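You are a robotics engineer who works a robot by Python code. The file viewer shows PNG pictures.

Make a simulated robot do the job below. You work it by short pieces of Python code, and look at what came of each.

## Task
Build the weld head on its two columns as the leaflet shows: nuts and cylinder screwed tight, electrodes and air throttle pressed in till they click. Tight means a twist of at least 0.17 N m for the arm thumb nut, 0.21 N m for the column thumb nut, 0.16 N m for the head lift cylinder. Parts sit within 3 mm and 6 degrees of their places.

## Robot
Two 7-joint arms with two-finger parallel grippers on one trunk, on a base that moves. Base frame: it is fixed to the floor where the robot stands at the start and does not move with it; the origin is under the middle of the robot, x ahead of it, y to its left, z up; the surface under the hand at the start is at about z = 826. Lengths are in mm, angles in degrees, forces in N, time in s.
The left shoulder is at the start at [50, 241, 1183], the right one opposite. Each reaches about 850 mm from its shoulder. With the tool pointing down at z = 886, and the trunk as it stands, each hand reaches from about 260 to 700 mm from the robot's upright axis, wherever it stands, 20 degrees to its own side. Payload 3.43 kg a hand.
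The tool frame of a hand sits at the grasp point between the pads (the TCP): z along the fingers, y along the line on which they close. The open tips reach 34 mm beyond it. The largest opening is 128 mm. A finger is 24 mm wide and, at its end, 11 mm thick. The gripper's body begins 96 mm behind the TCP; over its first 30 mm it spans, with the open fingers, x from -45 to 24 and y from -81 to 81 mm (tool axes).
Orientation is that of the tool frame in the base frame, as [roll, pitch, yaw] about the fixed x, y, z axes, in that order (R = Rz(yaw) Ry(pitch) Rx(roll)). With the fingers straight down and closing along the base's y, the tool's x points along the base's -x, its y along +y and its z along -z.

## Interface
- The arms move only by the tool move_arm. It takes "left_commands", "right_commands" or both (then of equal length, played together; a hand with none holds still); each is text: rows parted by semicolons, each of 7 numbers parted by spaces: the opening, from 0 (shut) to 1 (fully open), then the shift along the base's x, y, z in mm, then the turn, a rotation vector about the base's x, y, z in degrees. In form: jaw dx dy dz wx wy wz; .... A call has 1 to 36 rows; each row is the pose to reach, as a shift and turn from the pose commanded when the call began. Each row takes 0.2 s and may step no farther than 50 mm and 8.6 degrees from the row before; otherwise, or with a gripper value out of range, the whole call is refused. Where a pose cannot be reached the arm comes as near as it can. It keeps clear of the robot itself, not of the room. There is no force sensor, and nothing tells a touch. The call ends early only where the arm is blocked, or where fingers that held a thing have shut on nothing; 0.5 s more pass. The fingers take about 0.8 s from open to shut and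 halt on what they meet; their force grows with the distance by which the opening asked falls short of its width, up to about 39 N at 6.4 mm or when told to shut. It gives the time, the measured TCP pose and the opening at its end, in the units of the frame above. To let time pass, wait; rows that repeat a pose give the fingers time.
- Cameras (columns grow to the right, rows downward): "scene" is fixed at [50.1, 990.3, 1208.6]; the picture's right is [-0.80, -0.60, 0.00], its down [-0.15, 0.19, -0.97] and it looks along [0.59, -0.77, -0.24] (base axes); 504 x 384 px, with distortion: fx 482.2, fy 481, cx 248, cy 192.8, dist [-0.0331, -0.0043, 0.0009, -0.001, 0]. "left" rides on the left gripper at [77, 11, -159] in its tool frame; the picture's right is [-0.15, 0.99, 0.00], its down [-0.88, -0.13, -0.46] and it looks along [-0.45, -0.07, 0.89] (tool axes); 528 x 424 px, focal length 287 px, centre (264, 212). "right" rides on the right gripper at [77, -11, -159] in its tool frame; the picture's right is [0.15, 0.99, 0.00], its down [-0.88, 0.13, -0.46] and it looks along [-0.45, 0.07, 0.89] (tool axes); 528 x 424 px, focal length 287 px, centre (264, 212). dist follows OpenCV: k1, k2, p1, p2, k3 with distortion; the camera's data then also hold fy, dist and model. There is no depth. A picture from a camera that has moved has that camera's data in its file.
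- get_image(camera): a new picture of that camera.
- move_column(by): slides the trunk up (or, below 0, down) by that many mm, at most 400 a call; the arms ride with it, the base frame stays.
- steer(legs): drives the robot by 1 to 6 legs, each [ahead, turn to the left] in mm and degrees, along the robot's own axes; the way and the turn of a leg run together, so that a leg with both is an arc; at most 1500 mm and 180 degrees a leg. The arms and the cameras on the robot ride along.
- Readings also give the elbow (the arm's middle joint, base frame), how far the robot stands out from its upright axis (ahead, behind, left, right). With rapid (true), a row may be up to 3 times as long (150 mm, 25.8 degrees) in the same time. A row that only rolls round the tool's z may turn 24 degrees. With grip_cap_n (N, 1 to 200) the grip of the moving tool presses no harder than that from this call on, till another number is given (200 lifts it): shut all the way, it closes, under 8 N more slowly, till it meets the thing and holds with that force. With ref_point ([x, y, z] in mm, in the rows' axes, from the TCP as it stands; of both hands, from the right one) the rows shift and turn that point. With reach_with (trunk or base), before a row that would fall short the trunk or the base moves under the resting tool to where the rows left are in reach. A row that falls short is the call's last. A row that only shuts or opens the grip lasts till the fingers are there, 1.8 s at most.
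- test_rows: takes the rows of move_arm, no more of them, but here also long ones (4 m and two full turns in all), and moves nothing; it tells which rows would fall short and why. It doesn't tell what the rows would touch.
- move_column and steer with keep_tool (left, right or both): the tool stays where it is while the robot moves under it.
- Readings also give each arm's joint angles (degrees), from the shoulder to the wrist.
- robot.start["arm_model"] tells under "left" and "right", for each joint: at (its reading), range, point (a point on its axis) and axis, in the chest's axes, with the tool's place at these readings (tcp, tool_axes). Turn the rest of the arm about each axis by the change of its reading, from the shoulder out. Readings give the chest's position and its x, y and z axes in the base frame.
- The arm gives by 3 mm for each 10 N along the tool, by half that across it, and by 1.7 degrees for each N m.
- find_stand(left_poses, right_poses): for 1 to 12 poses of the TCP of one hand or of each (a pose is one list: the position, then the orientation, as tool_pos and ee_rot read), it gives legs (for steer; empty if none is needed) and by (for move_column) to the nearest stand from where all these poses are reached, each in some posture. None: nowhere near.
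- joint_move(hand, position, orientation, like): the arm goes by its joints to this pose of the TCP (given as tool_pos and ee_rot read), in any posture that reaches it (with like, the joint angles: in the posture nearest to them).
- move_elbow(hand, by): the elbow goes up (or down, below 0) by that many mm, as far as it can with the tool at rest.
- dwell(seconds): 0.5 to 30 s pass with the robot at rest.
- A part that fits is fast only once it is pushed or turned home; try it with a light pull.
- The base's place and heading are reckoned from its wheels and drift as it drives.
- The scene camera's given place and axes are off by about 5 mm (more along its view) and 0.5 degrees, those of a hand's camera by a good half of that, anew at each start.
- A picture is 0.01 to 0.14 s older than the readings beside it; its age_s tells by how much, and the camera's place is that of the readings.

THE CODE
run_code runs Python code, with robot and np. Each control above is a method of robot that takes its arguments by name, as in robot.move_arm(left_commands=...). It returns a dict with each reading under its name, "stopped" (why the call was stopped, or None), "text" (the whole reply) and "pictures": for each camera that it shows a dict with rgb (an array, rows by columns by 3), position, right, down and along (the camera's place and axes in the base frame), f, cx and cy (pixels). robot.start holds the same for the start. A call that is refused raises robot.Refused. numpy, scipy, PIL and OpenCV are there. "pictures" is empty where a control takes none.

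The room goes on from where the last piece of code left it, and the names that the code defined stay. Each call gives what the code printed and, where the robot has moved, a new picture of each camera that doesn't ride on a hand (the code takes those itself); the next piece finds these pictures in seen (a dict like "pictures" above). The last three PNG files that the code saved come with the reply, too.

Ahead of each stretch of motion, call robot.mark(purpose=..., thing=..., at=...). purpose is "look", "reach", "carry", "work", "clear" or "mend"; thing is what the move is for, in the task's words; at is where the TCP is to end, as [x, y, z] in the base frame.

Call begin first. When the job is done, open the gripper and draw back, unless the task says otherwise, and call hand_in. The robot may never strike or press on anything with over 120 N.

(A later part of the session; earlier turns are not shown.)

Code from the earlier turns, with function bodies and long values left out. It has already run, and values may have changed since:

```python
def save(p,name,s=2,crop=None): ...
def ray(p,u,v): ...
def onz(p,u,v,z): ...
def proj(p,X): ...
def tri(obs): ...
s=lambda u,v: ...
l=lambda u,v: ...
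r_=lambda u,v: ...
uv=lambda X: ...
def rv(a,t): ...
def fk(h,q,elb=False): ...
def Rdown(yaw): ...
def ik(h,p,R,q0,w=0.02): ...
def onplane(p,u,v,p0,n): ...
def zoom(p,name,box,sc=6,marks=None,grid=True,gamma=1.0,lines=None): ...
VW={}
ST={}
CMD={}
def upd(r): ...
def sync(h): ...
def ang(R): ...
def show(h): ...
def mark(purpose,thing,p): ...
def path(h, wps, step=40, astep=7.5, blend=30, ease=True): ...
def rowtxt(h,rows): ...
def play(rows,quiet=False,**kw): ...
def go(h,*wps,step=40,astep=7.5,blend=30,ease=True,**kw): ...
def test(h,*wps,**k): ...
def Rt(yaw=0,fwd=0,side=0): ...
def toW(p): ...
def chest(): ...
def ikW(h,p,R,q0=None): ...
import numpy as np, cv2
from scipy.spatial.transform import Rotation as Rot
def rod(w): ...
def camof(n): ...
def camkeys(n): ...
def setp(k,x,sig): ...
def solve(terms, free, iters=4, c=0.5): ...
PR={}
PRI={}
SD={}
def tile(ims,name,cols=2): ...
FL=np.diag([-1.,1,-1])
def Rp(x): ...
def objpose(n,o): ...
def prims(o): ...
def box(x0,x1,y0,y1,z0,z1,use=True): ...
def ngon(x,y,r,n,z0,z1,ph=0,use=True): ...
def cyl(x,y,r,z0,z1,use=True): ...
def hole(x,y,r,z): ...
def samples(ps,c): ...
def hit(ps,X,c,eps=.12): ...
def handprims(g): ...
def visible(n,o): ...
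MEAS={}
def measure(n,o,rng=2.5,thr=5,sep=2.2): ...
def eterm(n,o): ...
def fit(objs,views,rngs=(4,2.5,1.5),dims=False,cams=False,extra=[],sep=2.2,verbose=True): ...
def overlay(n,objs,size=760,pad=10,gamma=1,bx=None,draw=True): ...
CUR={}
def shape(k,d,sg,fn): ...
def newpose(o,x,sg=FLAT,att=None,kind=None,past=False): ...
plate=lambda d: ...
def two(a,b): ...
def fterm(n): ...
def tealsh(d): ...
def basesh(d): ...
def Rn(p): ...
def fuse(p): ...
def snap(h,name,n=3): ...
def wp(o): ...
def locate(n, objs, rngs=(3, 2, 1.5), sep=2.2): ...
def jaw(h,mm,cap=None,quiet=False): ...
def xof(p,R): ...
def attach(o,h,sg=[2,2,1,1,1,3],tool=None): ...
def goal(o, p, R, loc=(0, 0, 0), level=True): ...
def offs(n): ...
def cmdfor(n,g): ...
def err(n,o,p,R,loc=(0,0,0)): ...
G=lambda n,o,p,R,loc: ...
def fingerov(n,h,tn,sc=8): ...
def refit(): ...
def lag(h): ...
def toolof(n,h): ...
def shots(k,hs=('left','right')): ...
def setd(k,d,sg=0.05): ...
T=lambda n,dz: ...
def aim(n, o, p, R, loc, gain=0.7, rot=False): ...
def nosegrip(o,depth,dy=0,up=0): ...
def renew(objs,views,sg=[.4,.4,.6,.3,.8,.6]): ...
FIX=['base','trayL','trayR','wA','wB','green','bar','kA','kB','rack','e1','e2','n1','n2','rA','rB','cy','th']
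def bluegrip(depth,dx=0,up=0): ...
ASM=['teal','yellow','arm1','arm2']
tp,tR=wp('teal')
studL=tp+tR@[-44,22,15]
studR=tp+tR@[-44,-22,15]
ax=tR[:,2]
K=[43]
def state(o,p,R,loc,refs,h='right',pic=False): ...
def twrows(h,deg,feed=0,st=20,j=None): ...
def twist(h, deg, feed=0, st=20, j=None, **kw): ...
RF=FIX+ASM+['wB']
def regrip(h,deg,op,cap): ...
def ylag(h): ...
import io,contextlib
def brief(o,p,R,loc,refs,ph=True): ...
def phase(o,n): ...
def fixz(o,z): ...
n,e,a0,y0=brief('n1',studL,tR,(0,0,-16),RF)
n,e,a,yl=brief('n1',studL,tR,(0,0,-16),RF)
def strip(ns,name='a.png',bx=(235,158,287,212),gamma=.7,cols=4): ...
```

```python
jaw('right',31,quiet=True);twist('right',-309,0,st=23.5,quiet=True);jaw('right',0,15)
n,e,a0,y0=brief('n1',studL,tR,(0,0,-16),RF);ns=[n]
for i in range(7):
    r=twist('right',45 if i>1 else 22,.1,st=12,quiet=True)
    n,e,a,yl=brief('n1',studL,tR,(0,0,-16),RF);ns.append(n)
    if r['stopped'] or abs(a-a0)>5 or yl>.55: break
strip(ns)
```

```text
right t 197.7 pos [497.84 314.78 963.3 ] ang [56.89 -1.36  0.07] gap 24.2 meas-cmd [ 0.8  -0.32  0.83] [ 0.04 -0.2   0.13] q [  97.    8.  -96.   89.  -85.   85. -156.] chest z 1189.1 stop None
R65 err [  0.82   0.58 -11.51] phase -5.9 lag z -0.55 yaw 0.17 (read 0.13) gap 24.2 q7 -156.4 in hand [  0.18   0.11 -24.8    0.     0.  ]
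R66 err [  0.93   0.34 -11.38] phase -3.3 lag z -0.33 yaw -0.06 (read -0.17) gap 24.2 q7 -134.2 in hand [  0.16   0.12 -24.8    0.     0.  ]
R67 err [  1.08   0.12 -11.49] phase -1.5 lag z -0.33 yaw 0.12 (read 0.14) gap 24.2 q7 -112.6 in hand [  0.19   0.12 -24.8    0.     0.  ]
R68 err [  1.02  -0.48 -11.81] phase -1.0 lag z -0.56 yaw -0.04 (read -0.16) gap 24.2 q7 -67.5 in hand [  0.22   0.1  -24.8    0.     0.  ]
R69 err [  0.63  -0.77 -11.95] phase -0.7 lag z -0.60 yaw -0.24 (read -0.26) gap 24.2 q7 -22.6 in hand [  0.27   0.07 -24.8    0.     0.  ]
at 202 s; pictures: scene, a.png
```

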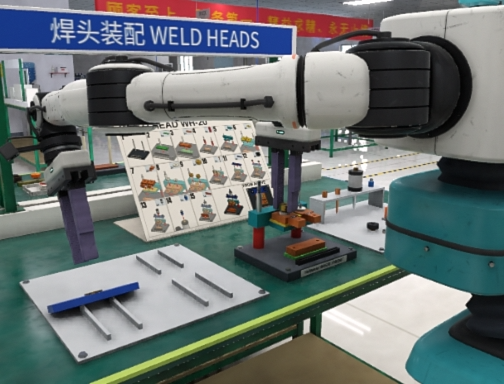

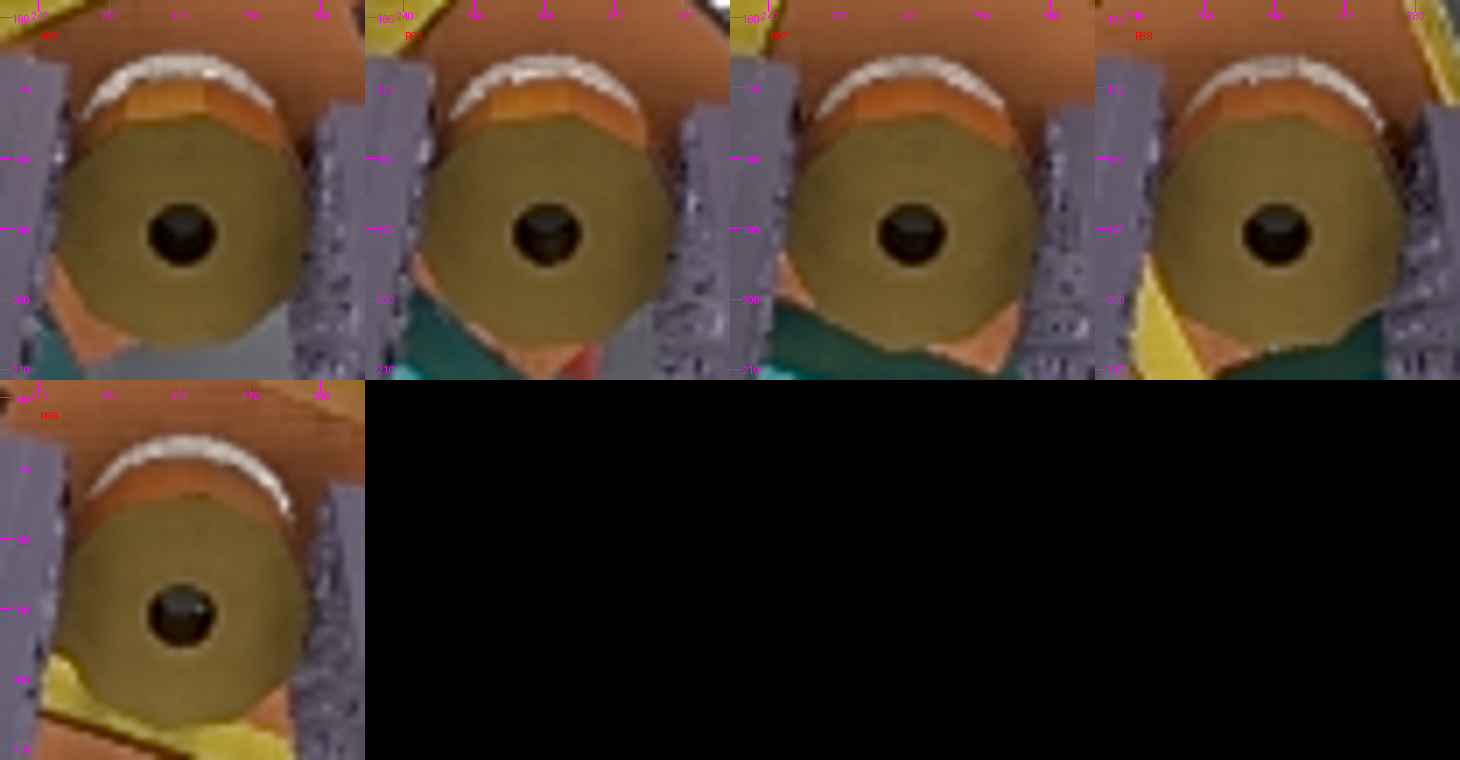

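```python
def nutz(o,k,h='R'):
    ns=[h+str(k),'S%d'%k];key=VW[ns[0]]['state'][o][0];x0=PR[key].copy();pr=PRI[key];sg=pr[1].copy();sg[2]=3;PRI[key]=(x0.copy(),sg)
    fit(o,ns,(2,1.5),verbose=False);z=objpose(ns[0],o)[0][2];out=(k,round(z,2),round(SD[key][2],2),round(PR[key][2],2),len(MEAS.get((ns[1],o),[[]])[0]));PR[key]=x0;PRI[key]=pr;return out
for k in[45,46,47,49,51,52,55,56,58,59,62,63,66,67,68,69]: print(nutz('n1',k))
strip(['S%d'%k for k in[46,49,52,56,59,63,68,69]],bx=(270,195,300,222),gamma=.6)
```

```text
(45, np.float64(942.33), np.float64(0.83), np.float64(-25.73), 3)
(46, np.float64(942.76), np.float64(0.48), np.float64(-24.8), 17)
(47, np.float64(940.66), np.float64(0.83), np.float64(-25.97), 7)
(49, np.float64(939.46), np.float64(0.87), np.float64(-25.13), 5)
(51, np.float64(940.69), np.float64(0.52), np.float64(-24.21), 14)
(52, np.float64(940.97), np.float64(0.78), np.float64(-23.8), 6)
(55, np.float64(941.15), np.float64(1.1), np.float64(-23.21), 0)
(56, np.float64(939.94), np.float64(0.48), np.float64(-23.98), 9)
(58, np.float64(940.07), np.float64(0.58), np.float64(-23.53), 9)
(59, np.float64(939.61), np.float64(0.64), np.float64(-23.79), 7)
(62, np.float64(938.7), np.float64(0.47), np.float64(-24.29), 12)
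(63, np.float64(938.91), np.float64(0.57), np.float64(-23.92), 5)
(66, np.float64(938.31), np.float64(0.83), np.float64(-23.73), 3)
(67, np.float64(938.25), np.float64(0.57), np.float64(-23.69), 15)
(68, np.float64(938.61), np.float64(0.57), np.float64(-22.99), 9)
(69, np.float64(938.75), np.float64(0.94), np.float64(-22.72), 0)
at 202 s; pictures: a.png
```

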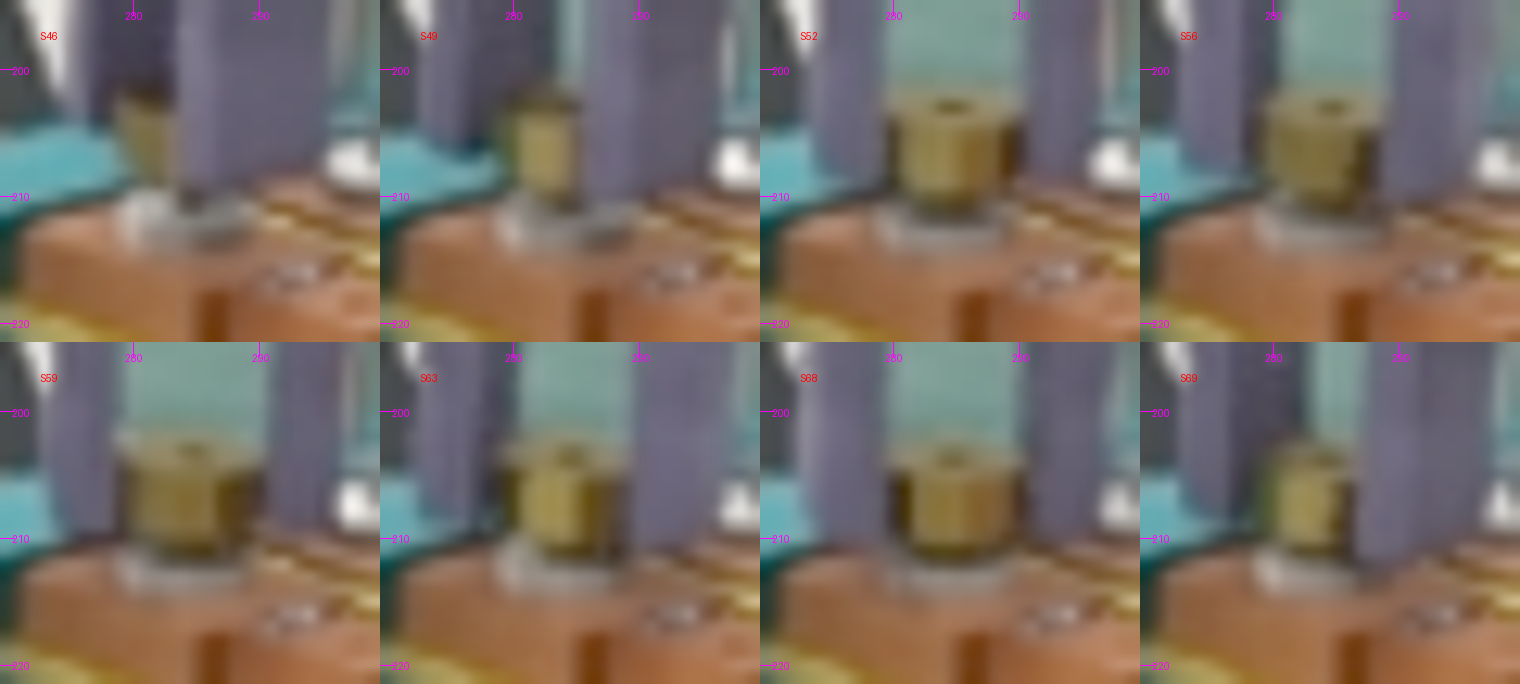

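```python
a0=-1;ns=[n]
for i in range(4):
    r=twist('right',46,.1,st=16,quiet=True)
    n,e,a,yl=brief('n1',studL,tR,(0,0,-16),RF);ns.append(n)
    if r['stopped'] or abs(a-a0)>5 or yl>.55: break
strip(ns)
```

```text
R70 err [ -0.11  -0.7  -12.  ] phase 2.0 lag z -0.53 yaw -0.03 (read -0.06) gap 24.2 q7 22.5 in hand [  1.36   0.16 -24.8    0.     0.  ]
R71 err [ -0.41  -0.42 -11.97] phase -8.6 lag z -0.41 yaw 0.44 (read 0.44) gap 23.2 q7 67.6 in hand [  0.55   0.16 -24.8    0.     0.  ]
at 204 s; pictures: scene, a.png
```

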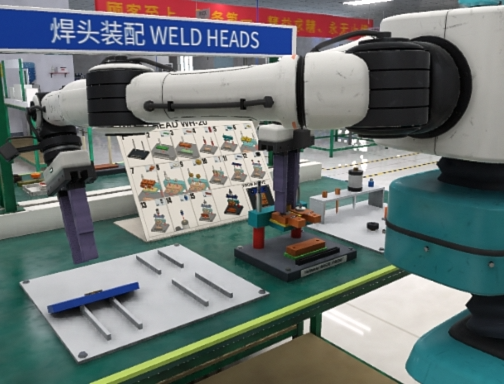

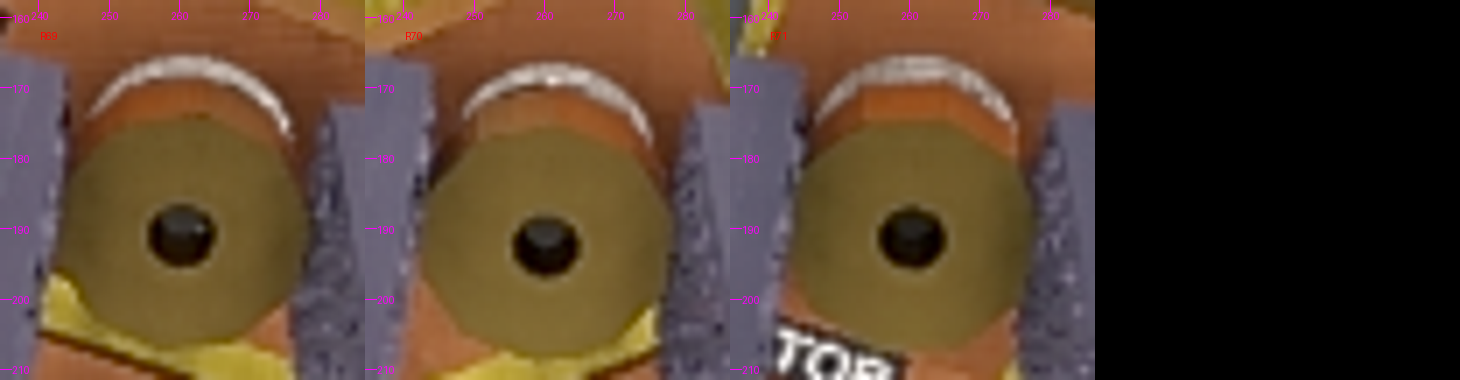

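```python
ns=[n]
for i in range(2):
    r=twist('right',10,0,st=4,quiet=True,grip_cap_n=23)
    n,e,a,yl=brief('n1',studL,tR,(0,0,-16),RF);ns.append(n)
strip(ns)
strip(['S'+m[1:] for m in ns],'b.png',bx=(270,195,300,222),gamma=.6)
```

```text
R72 err [ -0.37  -0.16 -11.65] phase 6.5 lag z -0.08 yaw 0.55 (read 0.54) gap 23.6 q7 77.2 in hand [  0.74   0.09 -24.8    0.     0.  ]
R73 err [ -0.14   0.02 -11.46] phase 10.0 lag z 0.12 yaw 0.51 (read 0.55) gap 24.2 q7 87.4 in hand [  0.79   0.03 -24.8    0.     0.  ]
at 206 s; pictures: scene, a.png, b.png
```

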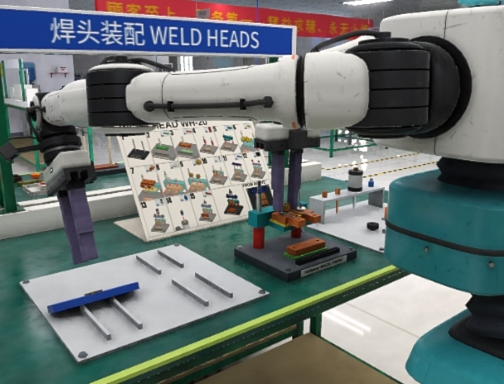

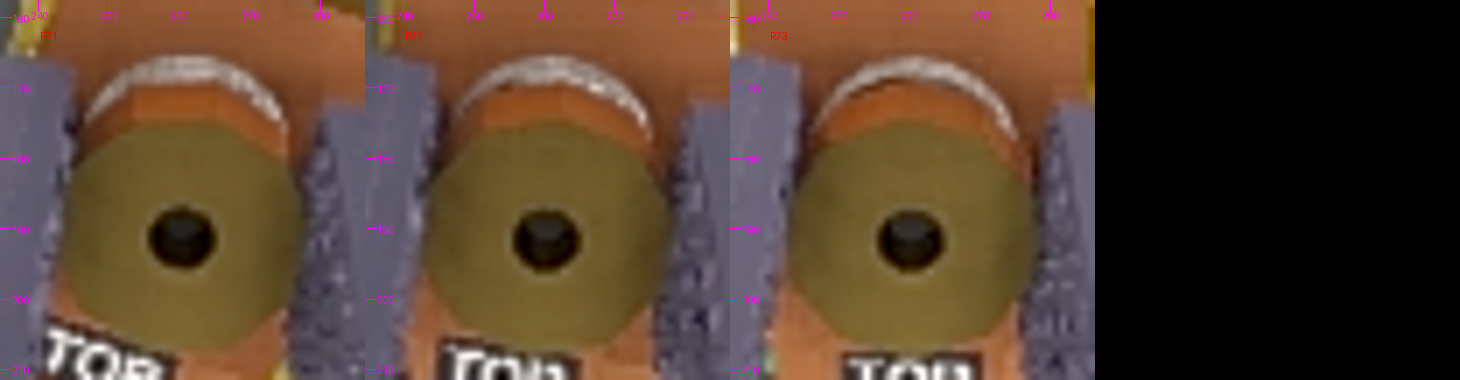

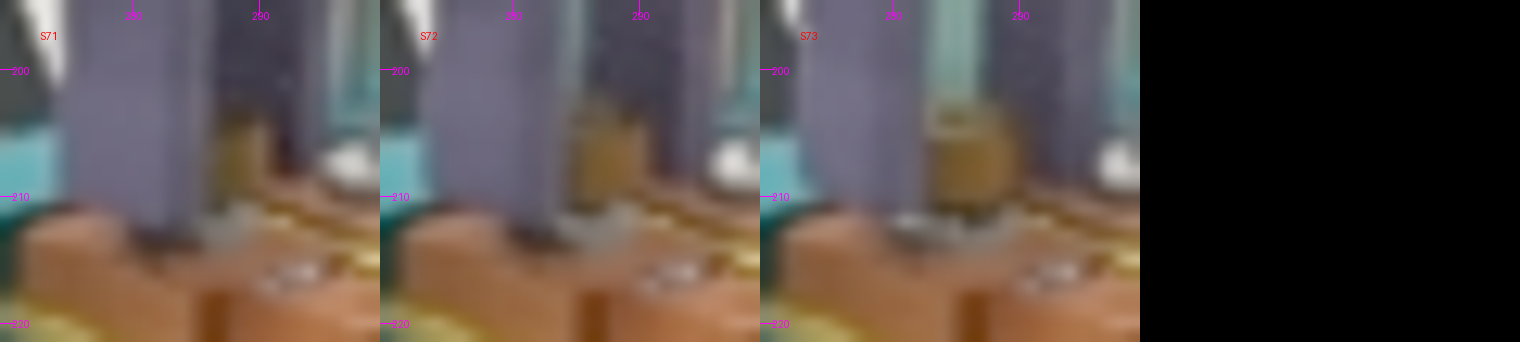

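```python
c=CMD['right'][0];a,B=objpose(n,'n1')
mark('clear','first arm thumb nut',c+[0,0,40])
jaw('right',32);print('yaw lag after release',ylag('right'))
newpose('n1',[a[0],a[1],938.3,0,0,xof(a,B)[5]],[.5,.5,1,0,0,20])
n2=wp('n2')[0];ph=PR[CUR['n2'][0]][5]-72
mark('reach','second arm thumb nut',[*n2[:2],865.5])
go('right',([c[0],c[1],1000],None),([455,150,1000],Rt(-110),38),([*n2[:2],930],Rt(ph)),([*n2[:2],882],None),blend=18,step=45,astep=8.3)
shots(74,['right']);locate('R74',FIX)
g=(n2+[0,0,25.0],Rt(ph))
go('right',cmdfor('R74',g),step=10)
jaw('right',0,15)
attach('n2','right',[1.5,.3,.4,1,1,3],tool=(g[0],g[1]@FL));FIX.remove('n2')
k=CUR['n2'][0];PR[k][5]=PRI[k][0][5]=0
g=goal('n2',studR+6*ax,tR@rod([0,0,60]),(0,0,-16));c=CMD['right'][0]
mark('carry','second arm thumb nut',[*g[0][:2],967])
go('right',(c+[0,0,50],None),([470,170,1010],Rt(35)),([*g[0][:2],1005],g[1]),g,blend=25,step=45,astep=8.3)
shots(75,['right']);locate('R75',FIX)
renew(['teal','yellow','arm1','arm2','wB'],['R75','S75','S74']);fit(['teal','yellow','arm1','arm2','wB','n1'],['R75','S74'],(2,1.5))
fit('n2',['R75','S75']);e=err('R75','n2',studR,tR@rod([0,0,60]),(0,0,-16));print(studR)
tile([overlay('R75',['n1','n2','wB','arm1','arm2'],pad=12,gamma=.8),overlay('S74',['n1','wA','wB','arm1','arm2'],pad=12,gamma=.8)],'a.png')
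```

```text
right t 207.9 pos [497.24 314.31 962.7 ] ang [170.91  -1.26   0.3 ] gap 32.1 meas-cmd [ 0.18 -0.78  0.83] [ 0.28 -0.11  0.15] q [ 106.    6. -108.   89.  -74.   75.   88.] chest z 1188.5 stop None
yaw lag after release 0.14764928798324786
right t 212.2 pos [421.52 -78.66 882.2 ] ang [-64.3    0.18  -0.31] gap 37.7 meas-cmd [-0.36 -0.46  0.2 ] [-0.31  0.18  0.19] q [  95.   79. -110.  120.  -97.   77.  -74.] chest z 1188.2 stop None
R74 view corr [ 0.66  0.52 -0.15  0.04 -0.02 -0.04] sd [0.08 0.09 0.12 0.06 0.07 0.04] [(4, 0.24), (50, 0.14), (45, 0.12), (53, 0.12)]
   true-cmd [ 0.04  0.09 -0.52] [-0.26  0.11  0.07] read-true [-0.4  -0.55  0.72] pic-true [-0.91 -0.49 -0.43]
right t 213.3 pos [421.97 -77.62 866.  ] ang [-64.5   -0.18   0.09] gap 37.7 meas-cmd [ 0.14  0.68 -0.05] [-0.18 -0.07  0.05] q [  97.   79. -115.  119.  -98.   73.  -74.] chest z 1187.9 stop None
right t 214.7 pos [421.9  -77.74 865.9 ] ang [-64.5   -0.18   0.09] gap 22.6 meas-cmd [ 0.07  0.55 -0.15] [-0.18 -0.07  0.05] q [  97.   79. -115.  119.  -98.   73.  -74.] chest z 1187.9 stop None
n2 in hand [  0.   0. -25.   0.   0.  72.]
right t 218.9 pos [496.23 271.91 978.9 ] ang [59.59 -1.35  0.13] gap 22.6 meas-cmd [-0.53  0.89 -0.71] [ 0.11 -0.2  -0.17] q [ 100.   16.  -97.   96.  -82.   84. -160.] chest z 1190.8 stop None
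R75 view corr [-0.27  0.32 -0.78 -0.07 -0.02  0.09] sd [0.12 0.08 0.18 0.04 0.05 0.04] [(91, 0.46), (4, 0.23), (7, 0.22), (20, 0.27), (56, 0.24), (10, 0.62)]
   true-cmd [-0.21  1.35 -1.04] [ 0.04 -0.21 -0.11] read-true [-0.32 -0.46  0.33] pic-true [ 0.87 -0.19  1.22]
R75/teal:81,0.18 R75/yellow:18,0.15 R75/arm1:92,0.20 R75/arm2:45,0.34 R75/wB:8,0.25 R75/n1:14,0.27 S74/teal:81,0.25 S74/yellow:26,0.17 S74/arm1:59,0.39 S74/arm2:78,0.32 S74/wB:8,0.20 S74/n1:13,0.57
  o:arm1_84 [497.54 271.65 917.88  -0.08  -1.76   0.34] sd [0.09 0.1  0.24 0.26 0.42 0.19]
  o:arm2_85 [498.1  315.21 917.58  -0.06  -1.83  -0.92] sd [0.11 0.18 0.19 0.28 0.34 0.27]
  o:n1_80 [ 497.81  314.96  938.36    0.      0.   -179.03] sd [0.17 0.28 0.53 0.   0.   3.77]
  o:teal_82 [542.1  292.95 918.52  -0.06  -1.18  -0.22] sd [0.12 0.07 0.22 0.18 0.29 0.1 ]
  o:wB_86 [497.48 271.15 922.46   0.    -1.2    0.  ] sd [0.19 0.24 0.41 0.   0.   0.  ]
  o:yellow_83 [498.4  293.32 903.48   0.17  -2.15  -0.35] sd [0.13 0.21 0.28 0.3  0.55 0.23]
R75/n2:42,0.23 S75/n2:7,0.65
  o:n2_81 [  0.38  -0.   -24.97   0.24  -0.3   -2.49] sd [0.16 0.11 0.37 0.86 0.7  2.1 ]
   n2 minus target [0.01 1.81 5.  ] [ 0.47 -0.16 -2.59]
[497.7  271.03 932.62]
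at 219 s; pictures: scene, a.png
```

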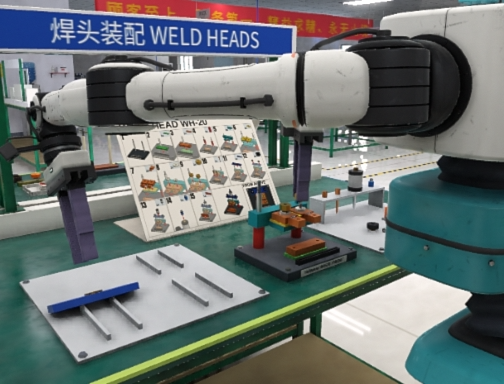

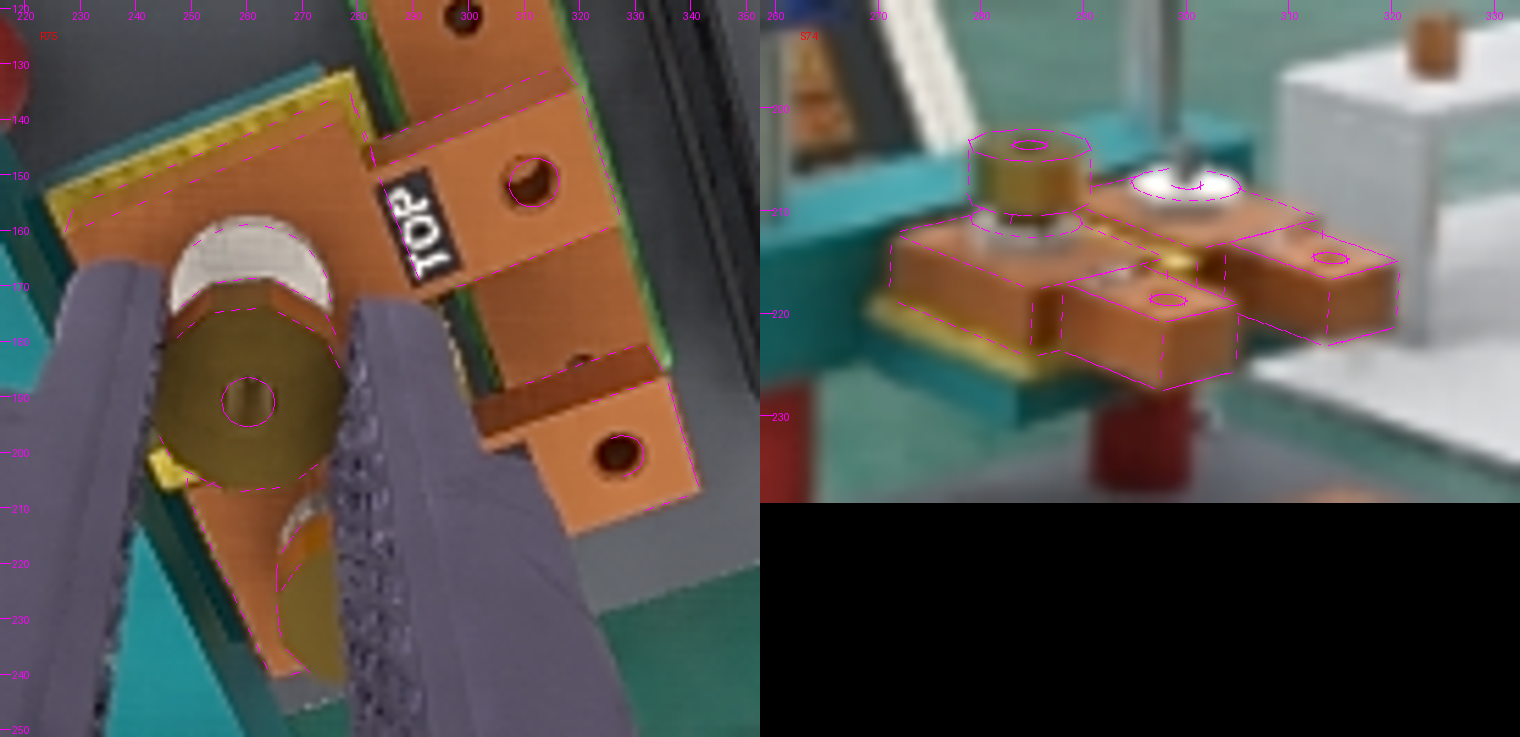

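```python
RF=FIX+ASM
fixz('n2',-25)
go('right',aim('R75','n2',studR+2*ax,tR,(0,0,-16),.8),aim('R75','n2',studR-3*ax,tR,(0,0,-16),.8),step=4,blend=.5)
n,e,a0,y0=brief('n2',studR,tR,(0,0,-16),RF)
assert e[2]<-1.6
go('right',(CMD['right'][0]-(7.2+e[2])*ax-.5*e*[1,1,0],None),step=4)
n,e,a0,y0=brief('n2',studR,tR,(0,0,-16),RF)
```

```text
right t 220.1 pos [496.66 269.44 970.5 ] ang [59.59 -1.39 -0.  ] gap 22.6 meas-cmd [-0.13 -0.22 -1.14] [-0.02 -0.23 -0.17] q [  99.   16.  -98.   96.  -83.   84. -160.] chest z 1190.8 stop None
R74 err [ 0.5  -0.56 -2.43] phase -3.8 lag z -0.48 yaw -0.18 (read -0.17) gap 22.6 q7 -160.4 in hand [  0.38  -0.   -25.     0.     0.  ]
right t 220.9 pos [496.41 270.4  968.6 ] ang [59.49 -1.39 -0.01] gap 22.6 meas-cmd [-0.22  0.47  1.72] [-0.02 -0.23 -0.27] q [  99.   16.  -98.   96.  -83.   83. -160.] chest z 1190.9 stop None
R75 err [ 0.23 -0.14 -5.68] phase -4.4 lag z 1.05 yaw -0.19 (read -0.27) gap 22.6 q7 -160.3 in hand [  0.36  -0.04 -25.     0.     0.  ]
at 221 s; pictures: scene
```

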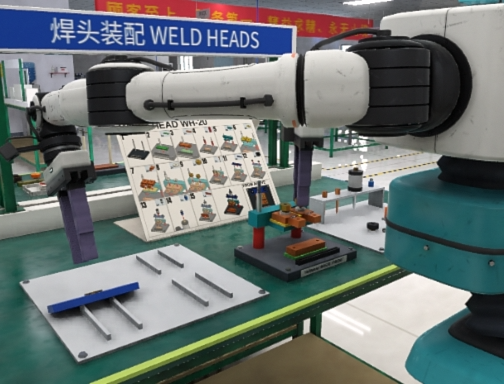

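```python
mark('work','second arm thumb nut',CMD['right'][0]-3*ax)
ns=[]
for i in range(4):
    r=twist('right',324,.9 if i else .7,st=23.5,quiet=True)
    n,e,a,yl=brief('n2',studR,tR,(0,0,-16),RF);ns.append(n)
    if r['stopped'] or yl>.5 or (i==0 and e[2]>-6.2): break
    regrip('right',324,30,15)
    n,e,a0,y0=brief('n2',studR,tR,(0,0,-16),RF);ns.append(n)
strip(ns)
```

```text
R76 err [ 0.17  0.09 -6.94] phase -4.9 lag z 0.48 yaw -0.05 (read -0.16) gap 22.6 q7 156.9 in hand [  0.45  -0.   -25.     0.     0.  ]
right t 229.7 pos [496.49 269.7  965.5 ] ang [59.99 -1.12 -0.07] gap 23.6 meas-cmd [-0.16 -0.23 -0.68] [-0.09  0.04  0.23] q [  99.   16.  -98.   96.  -83.   83. -161.] chest z 1188.4 stop None
R77 err [ 0.4   0.29 -7.6 ] phase -4.3 lag z -0.17 yaw 0.13 (read 0.23) gap 23.6 q7 -160.8 in hand [  1.02   0.07 -25.     0.     0.  ]
R78 err [ 0.16  0.31 -8.53] phase 4.3 lag z -0.20 yaw -0.10 (read -0.26) gap 22.8 q7 157.2 in hand [  0.08   0.06 -25.     0.     0.  ]
right t 238.1 pos [497.15 268.74 965.4 ] ang [59.7  -1.27  0.19] gap 23.3 meas-cmd [ 0.49 -1.2   0.12] [ 0.16 -0.11 -0.07] q [  99.   16.  -98.   96.  -83.   83. -160.] chest z 1188.8 stop None
R79 err [ 0.42  0.16 -8.25] phase 3.9 lag z 0.06 yaw -0.02 (read -0.07) gap 23.3 q7 -160.5 in hand [  0.88   0.06 -25.     0.     0.  ]
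R80 err [ 0.26  0.27 -9.41] phase 12.5 lag z -0.18 yaw 0.03 (read -0.16) gap 22.5 q7 157.8 in hand [ -0.24   0.03 -25.     0.     0.  ]
right t 246.5 pos [496.41 269.99 964.5 ] ang [59.79 -1.2  -0.12] gap 23.6 meas-cmd [-0.27  0.06  0.12] [-0.15 -0.04  0.03] q [  98.   16.  -98.   96.  -84.   84. -161.] chest z 1188.7 stop None
R81 err [ 0.48  0.19 -9.54] phase 13.4 lag z -0.32 yaw 0.13 (read 0.03) gap 23.6 q7 -160.8 in hand [  0.98   0.02 -25.     0.     0.  ]
R82 err [  0.28   0.31 -10.52] phase 21.9 lag z -0.39 yaw 0.04 (read -0.06) gap 22.4 q7 158.4 in hand [  0.01   0.03 -25.     0.     0.  ]
right t 254.6 pos [496.89 270.53 963.1 ] ang [59.99 -1.25 -0.03] gap 23.9 meas-cmd [ 0.19  0.6  -0.38] [-0.06 -0.09  0.23] q [  99.   16.  -98.   96.  -83.   83. -161.] chest z 1188.7 stop None
R83 err [ 0.38  0.1  -9.99] phase 22.9 lag z 0.14 yaw 0.24 (read 0.23) gap 23.9 q7 -160.9 in hand [ -0.12   0.05 -25.     0.     0.  ]
at 255 s; pictures: scene, a.png
```

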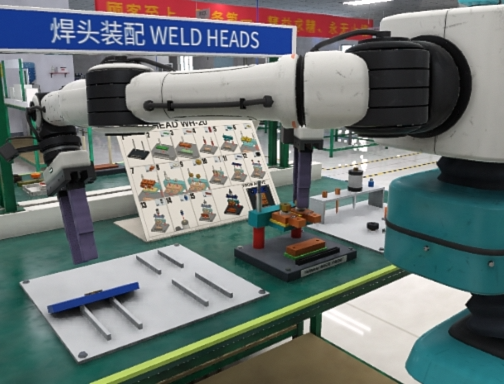

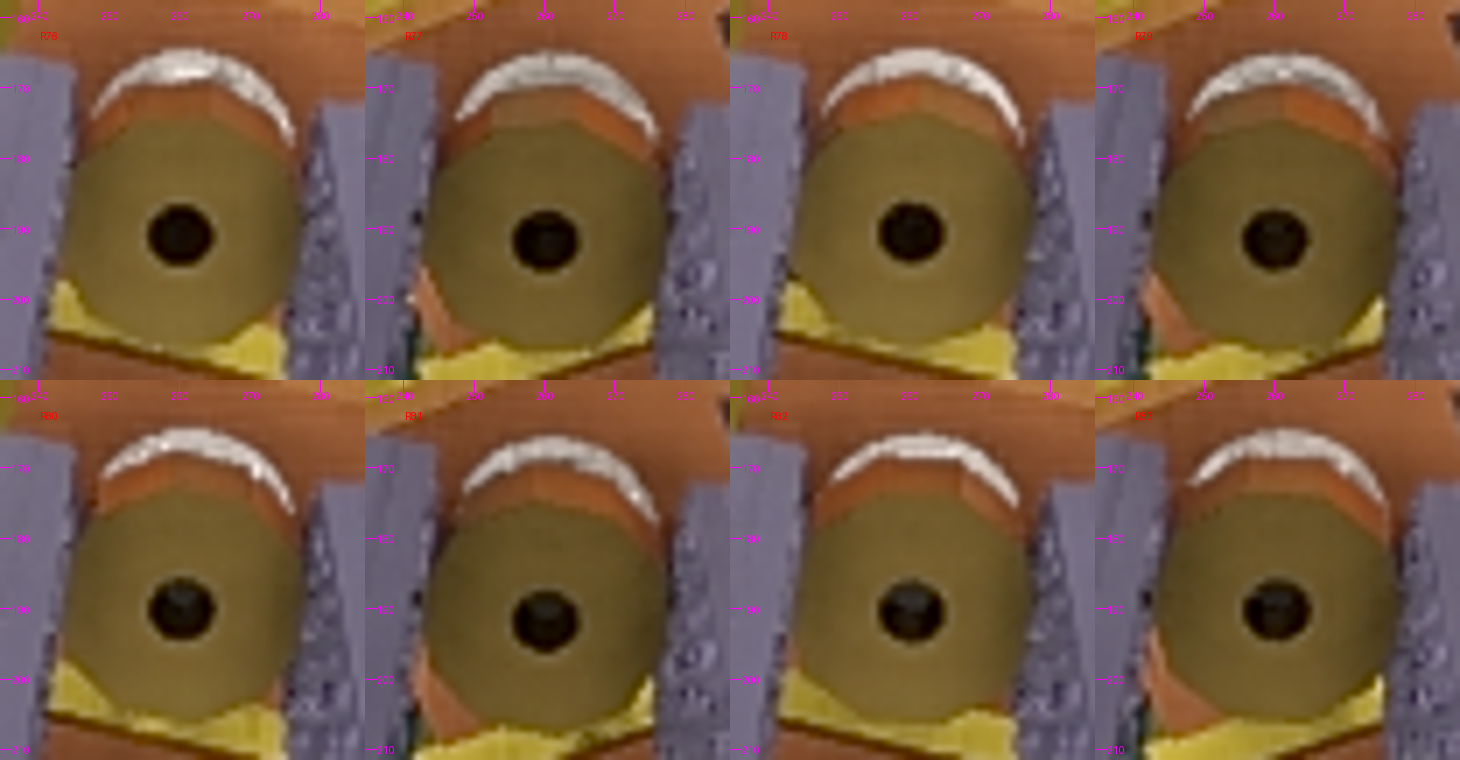

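```python
ns=[n]
r=twist('right',110,.3,st=22,quiet=True,grip_cap_n=23)
n,e,a,yl=brief('n2',studR,tR,(0,0,-16),RF);ns.append(n)
for i in range(7):
    r=twist('right',16,0,st=8,quiet=True);ap=a
    n,e,a,yl=brief('n2',studR,tR,(0,0,-16),RF);ns.append(n)
    if r['stopped'] or 11<(a-ap)%36<26: break
strip(ns)
```

```text
R84 err [  0.37  -0.11 -10.52] phase -6.1 lag z -0.10 yaw -0.14 (read -0.16) gap 22.4 q7 -51.5 in hand [  1.01   0.03 -25.     0.     0.  ]
R85 err [  0.45  -0.15 -10.69] phase -6.2 lag z -0.26 yaw -0.02 (read -0.06) gap 22.4 q7 -35.5 in hand [  1.     0.03 -25.     0.     0.  ]
R86 err [  0.3   -0.3  -10.91] phase -6.2 lag z -0.48 yaw -0.07 (read -0.06) gap 22.4 q7 -19.7 in hand [  1.  -0. -25.   0.   0.]
R87 err [  0.25  -0.15 -10.88] phase -6.0 lag z -0.44 yaw -0.06 (read -0.06) gap 22.4 q7 -3.8 in hand [  1.05   0.01 -25.     0.     0.  ]
R88 err [  0.09  -0.44 -11.02] phase -5.3 lag z -0.58 yaw 0.11 (read 0.14) gap 22.4 q7 11.6 in hand [  1.03   0.02 -25.     0.     0.  ]
R89 err [  0.09  -0.31 -10.8 ] phase -4.5 lag z -0.36 yaw 0.31 (read 0.24) gap 22.4 q7 27.3 in hand [  1.02  -0.02 -25.     0.     0.  ]
R90 err [  0.03  -0.16 -10.96] phase -1.9 lag z -0.52 yaw 0.54 (read 0.43) gap 22.4 q7 43.3 in hand [  0.61  -0.03 -25.     0.     0.  ]
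R91 err [ -0.01  -0.12 -10.99] phase 1.3 lag z -0.57 yaw 0.79 (read 0.64) gap 22.8 q7 58.8 in hand [ -0.11   0.02 -25.     0.     0.  ]
at 261 s; pictures: scene, a.png
```

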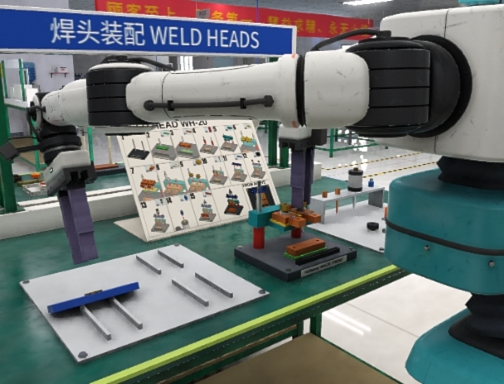

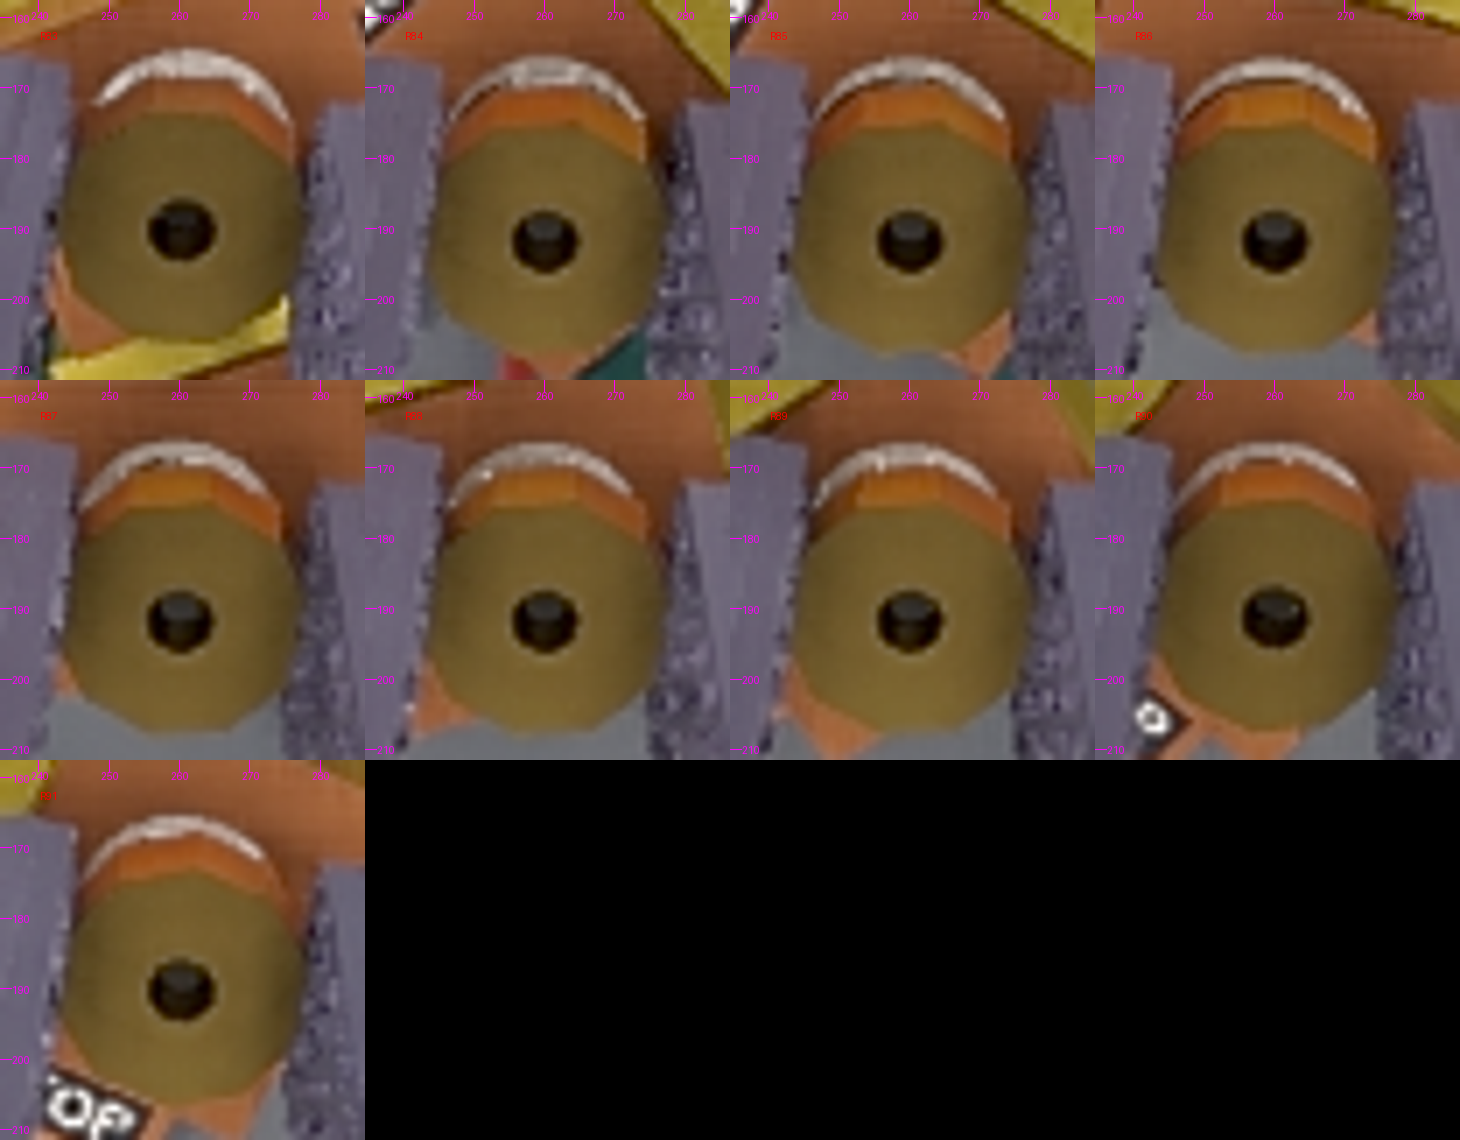

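```python
c=CMD['right'][0];a,B=objpose(n,'n2')
mark('clear','second arm thumb nut',c+[0,0,40])
jaw('right',30);print('yaw lag after release',ylag('right'))
newpose('n2',[a[0],a[1],938.3,0,0,xof(a,B)[5]],[.5,.5,1,0,0,20])
e1=wp('e1')[0]
mark('reach','first electrode',[*e1[:2],925])
go('right',([c[0]-3,c[1],1005],None),([500,160,1015],Rt(-90)),([*e1[:2],980],Rt(0)),([*e1[:2],948],None),blend=18,step=45,astep=8.3)
def look(hs=('right',)):
    K[0]+=1;shots(K[0],hs);return [h[0].upper()+str(K[0]) for h in list(hs)+['scene']]
n,sn=look();locate(n,FIX)
tile([overlay(n,['e1','e2'],pad=25),overlay(sn,['e1','e2','cy','th'],pad=6,gamma=.8),overlay('R14',['e1','e2'],pad=25,bx=(385,270,465,320)),overlay('R16',['e1','e2','cy'],bx=(100,195,185,250))],'a.png')
```

```text
right t 262.2 pos [497.48 270.27 962.6 ] ang [-161.9    -1.04    0.03] gap 32.1 meas-cmd [ 0.77  0.33 -0.58] [-0.    0.11  0.34] q [ 108.   14. -109.   96.  -75.   74.   59.] chest z 1188.5 stop None
yaw lag after release 0.33699686866920464
Traceback (most recent call last):
  File "code68", line 8, in <module>
    go('right',([c[0]-3,c[1],1005],None),([500,160,1015],Rt(-90)),([*e1[:2],980],Rt(0)),([*e1[:2],948],None),blend=18,step=45,astep=8.3)
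    ~~^^^^^^^^^^^^^^^^^^^^^^^^^^^^^^^^^^^^^^^^^^^^^^^^^^^^^^^^^^^^^^^^^^^^^^^^^^^^^^^^^^^^^^^^^^^^^^^^^^^^^^^^^^^^^^^^^^^^^^^^^^^^^^^^^^
  File "code9", line 62, in go
    def go(h,*wps,step=40,astep=7.5,blend=30,ease=True,**kw): return play({h:path(h,wps,step,astep,blend,ease)},**kw)
                                                                     ~~~~^^^^^^^^^^^^^^^^^^^^^^^^^^^^^^^^^^^^^^^^^^^^
  File "code9", line 50, in play
    r=robot.move_arm(**{h+'_commands':rowtxt(h,v[a:a+36]) for h,v in rows.items()},**kw);upd(r)
Refused: row 15 steps farther than a row can; nothing moved
at 262 s; pictures: scene
```

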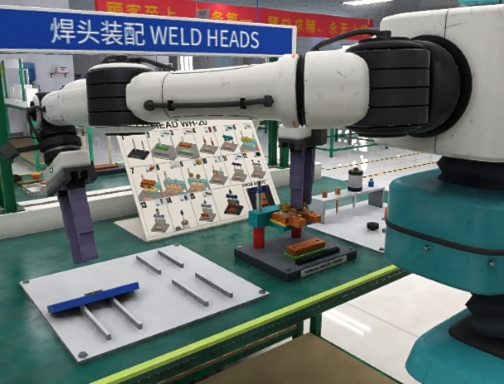

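```python
go('right',([c[0]-3,c[1],1005],None),([500,160,1015],Rt(-90)),([*e1[:2],980],Rt(0)),([*e1[:2],948],None),blend=18,step=45,astep=7.9)
def look(hs=('right',)):
    K[0]+=1;shots(K[0],hs);return [h[0].upper()+str(K[0]) for h in list(hs)+['scene']]
n,sn=look();locate(n,FIX)
tile([overlay(n,['e1','e2'],pad=25),overlay(sn,['e1','e2','cy','th'],pad=6,gamma=.8),overlay('R14',['e1','e2'],pad=25,bx=(385,270,465,320)),overlay('R16',['e1','e2','cy'],bx=(100,195,185,250))],'a.png')
zoom(VW[sn],'b.png',(310,180,380,225),20)
```

```text
right t 267.4 pos [621.42  62.59 948.4 ] ang [ 0.1 -0.1 -0.5] gap 29.1 meas-cmd [-0.05  0.26  0.4 ] [-0.5 -0.1  0.1] q [  96.   35. -100.   76.  -84.   84. -140.] chest z 1188.0 stop None
R92 view corr [ 0.29  0.51 -0.28  0.07 -0.01  0.07] sd [0.08 0.09 0.1  0.05 0.05 0.02] [(18, 0.33), (11, 0.11), (18, 0.14), (31, 0.31), (34, 0.43), (19, 0.62), (70, 0.42), (6, 0.27)]
   true-cmd [-0.87  0.87 -0.3 ] [-0.36 -0.11  0.12] read-true [ 0.82 -0.62  0.7 ] pic-true [-1.39 -0.4  -0.14]
at 267 s; pictures: scene, a.png, b.png
```

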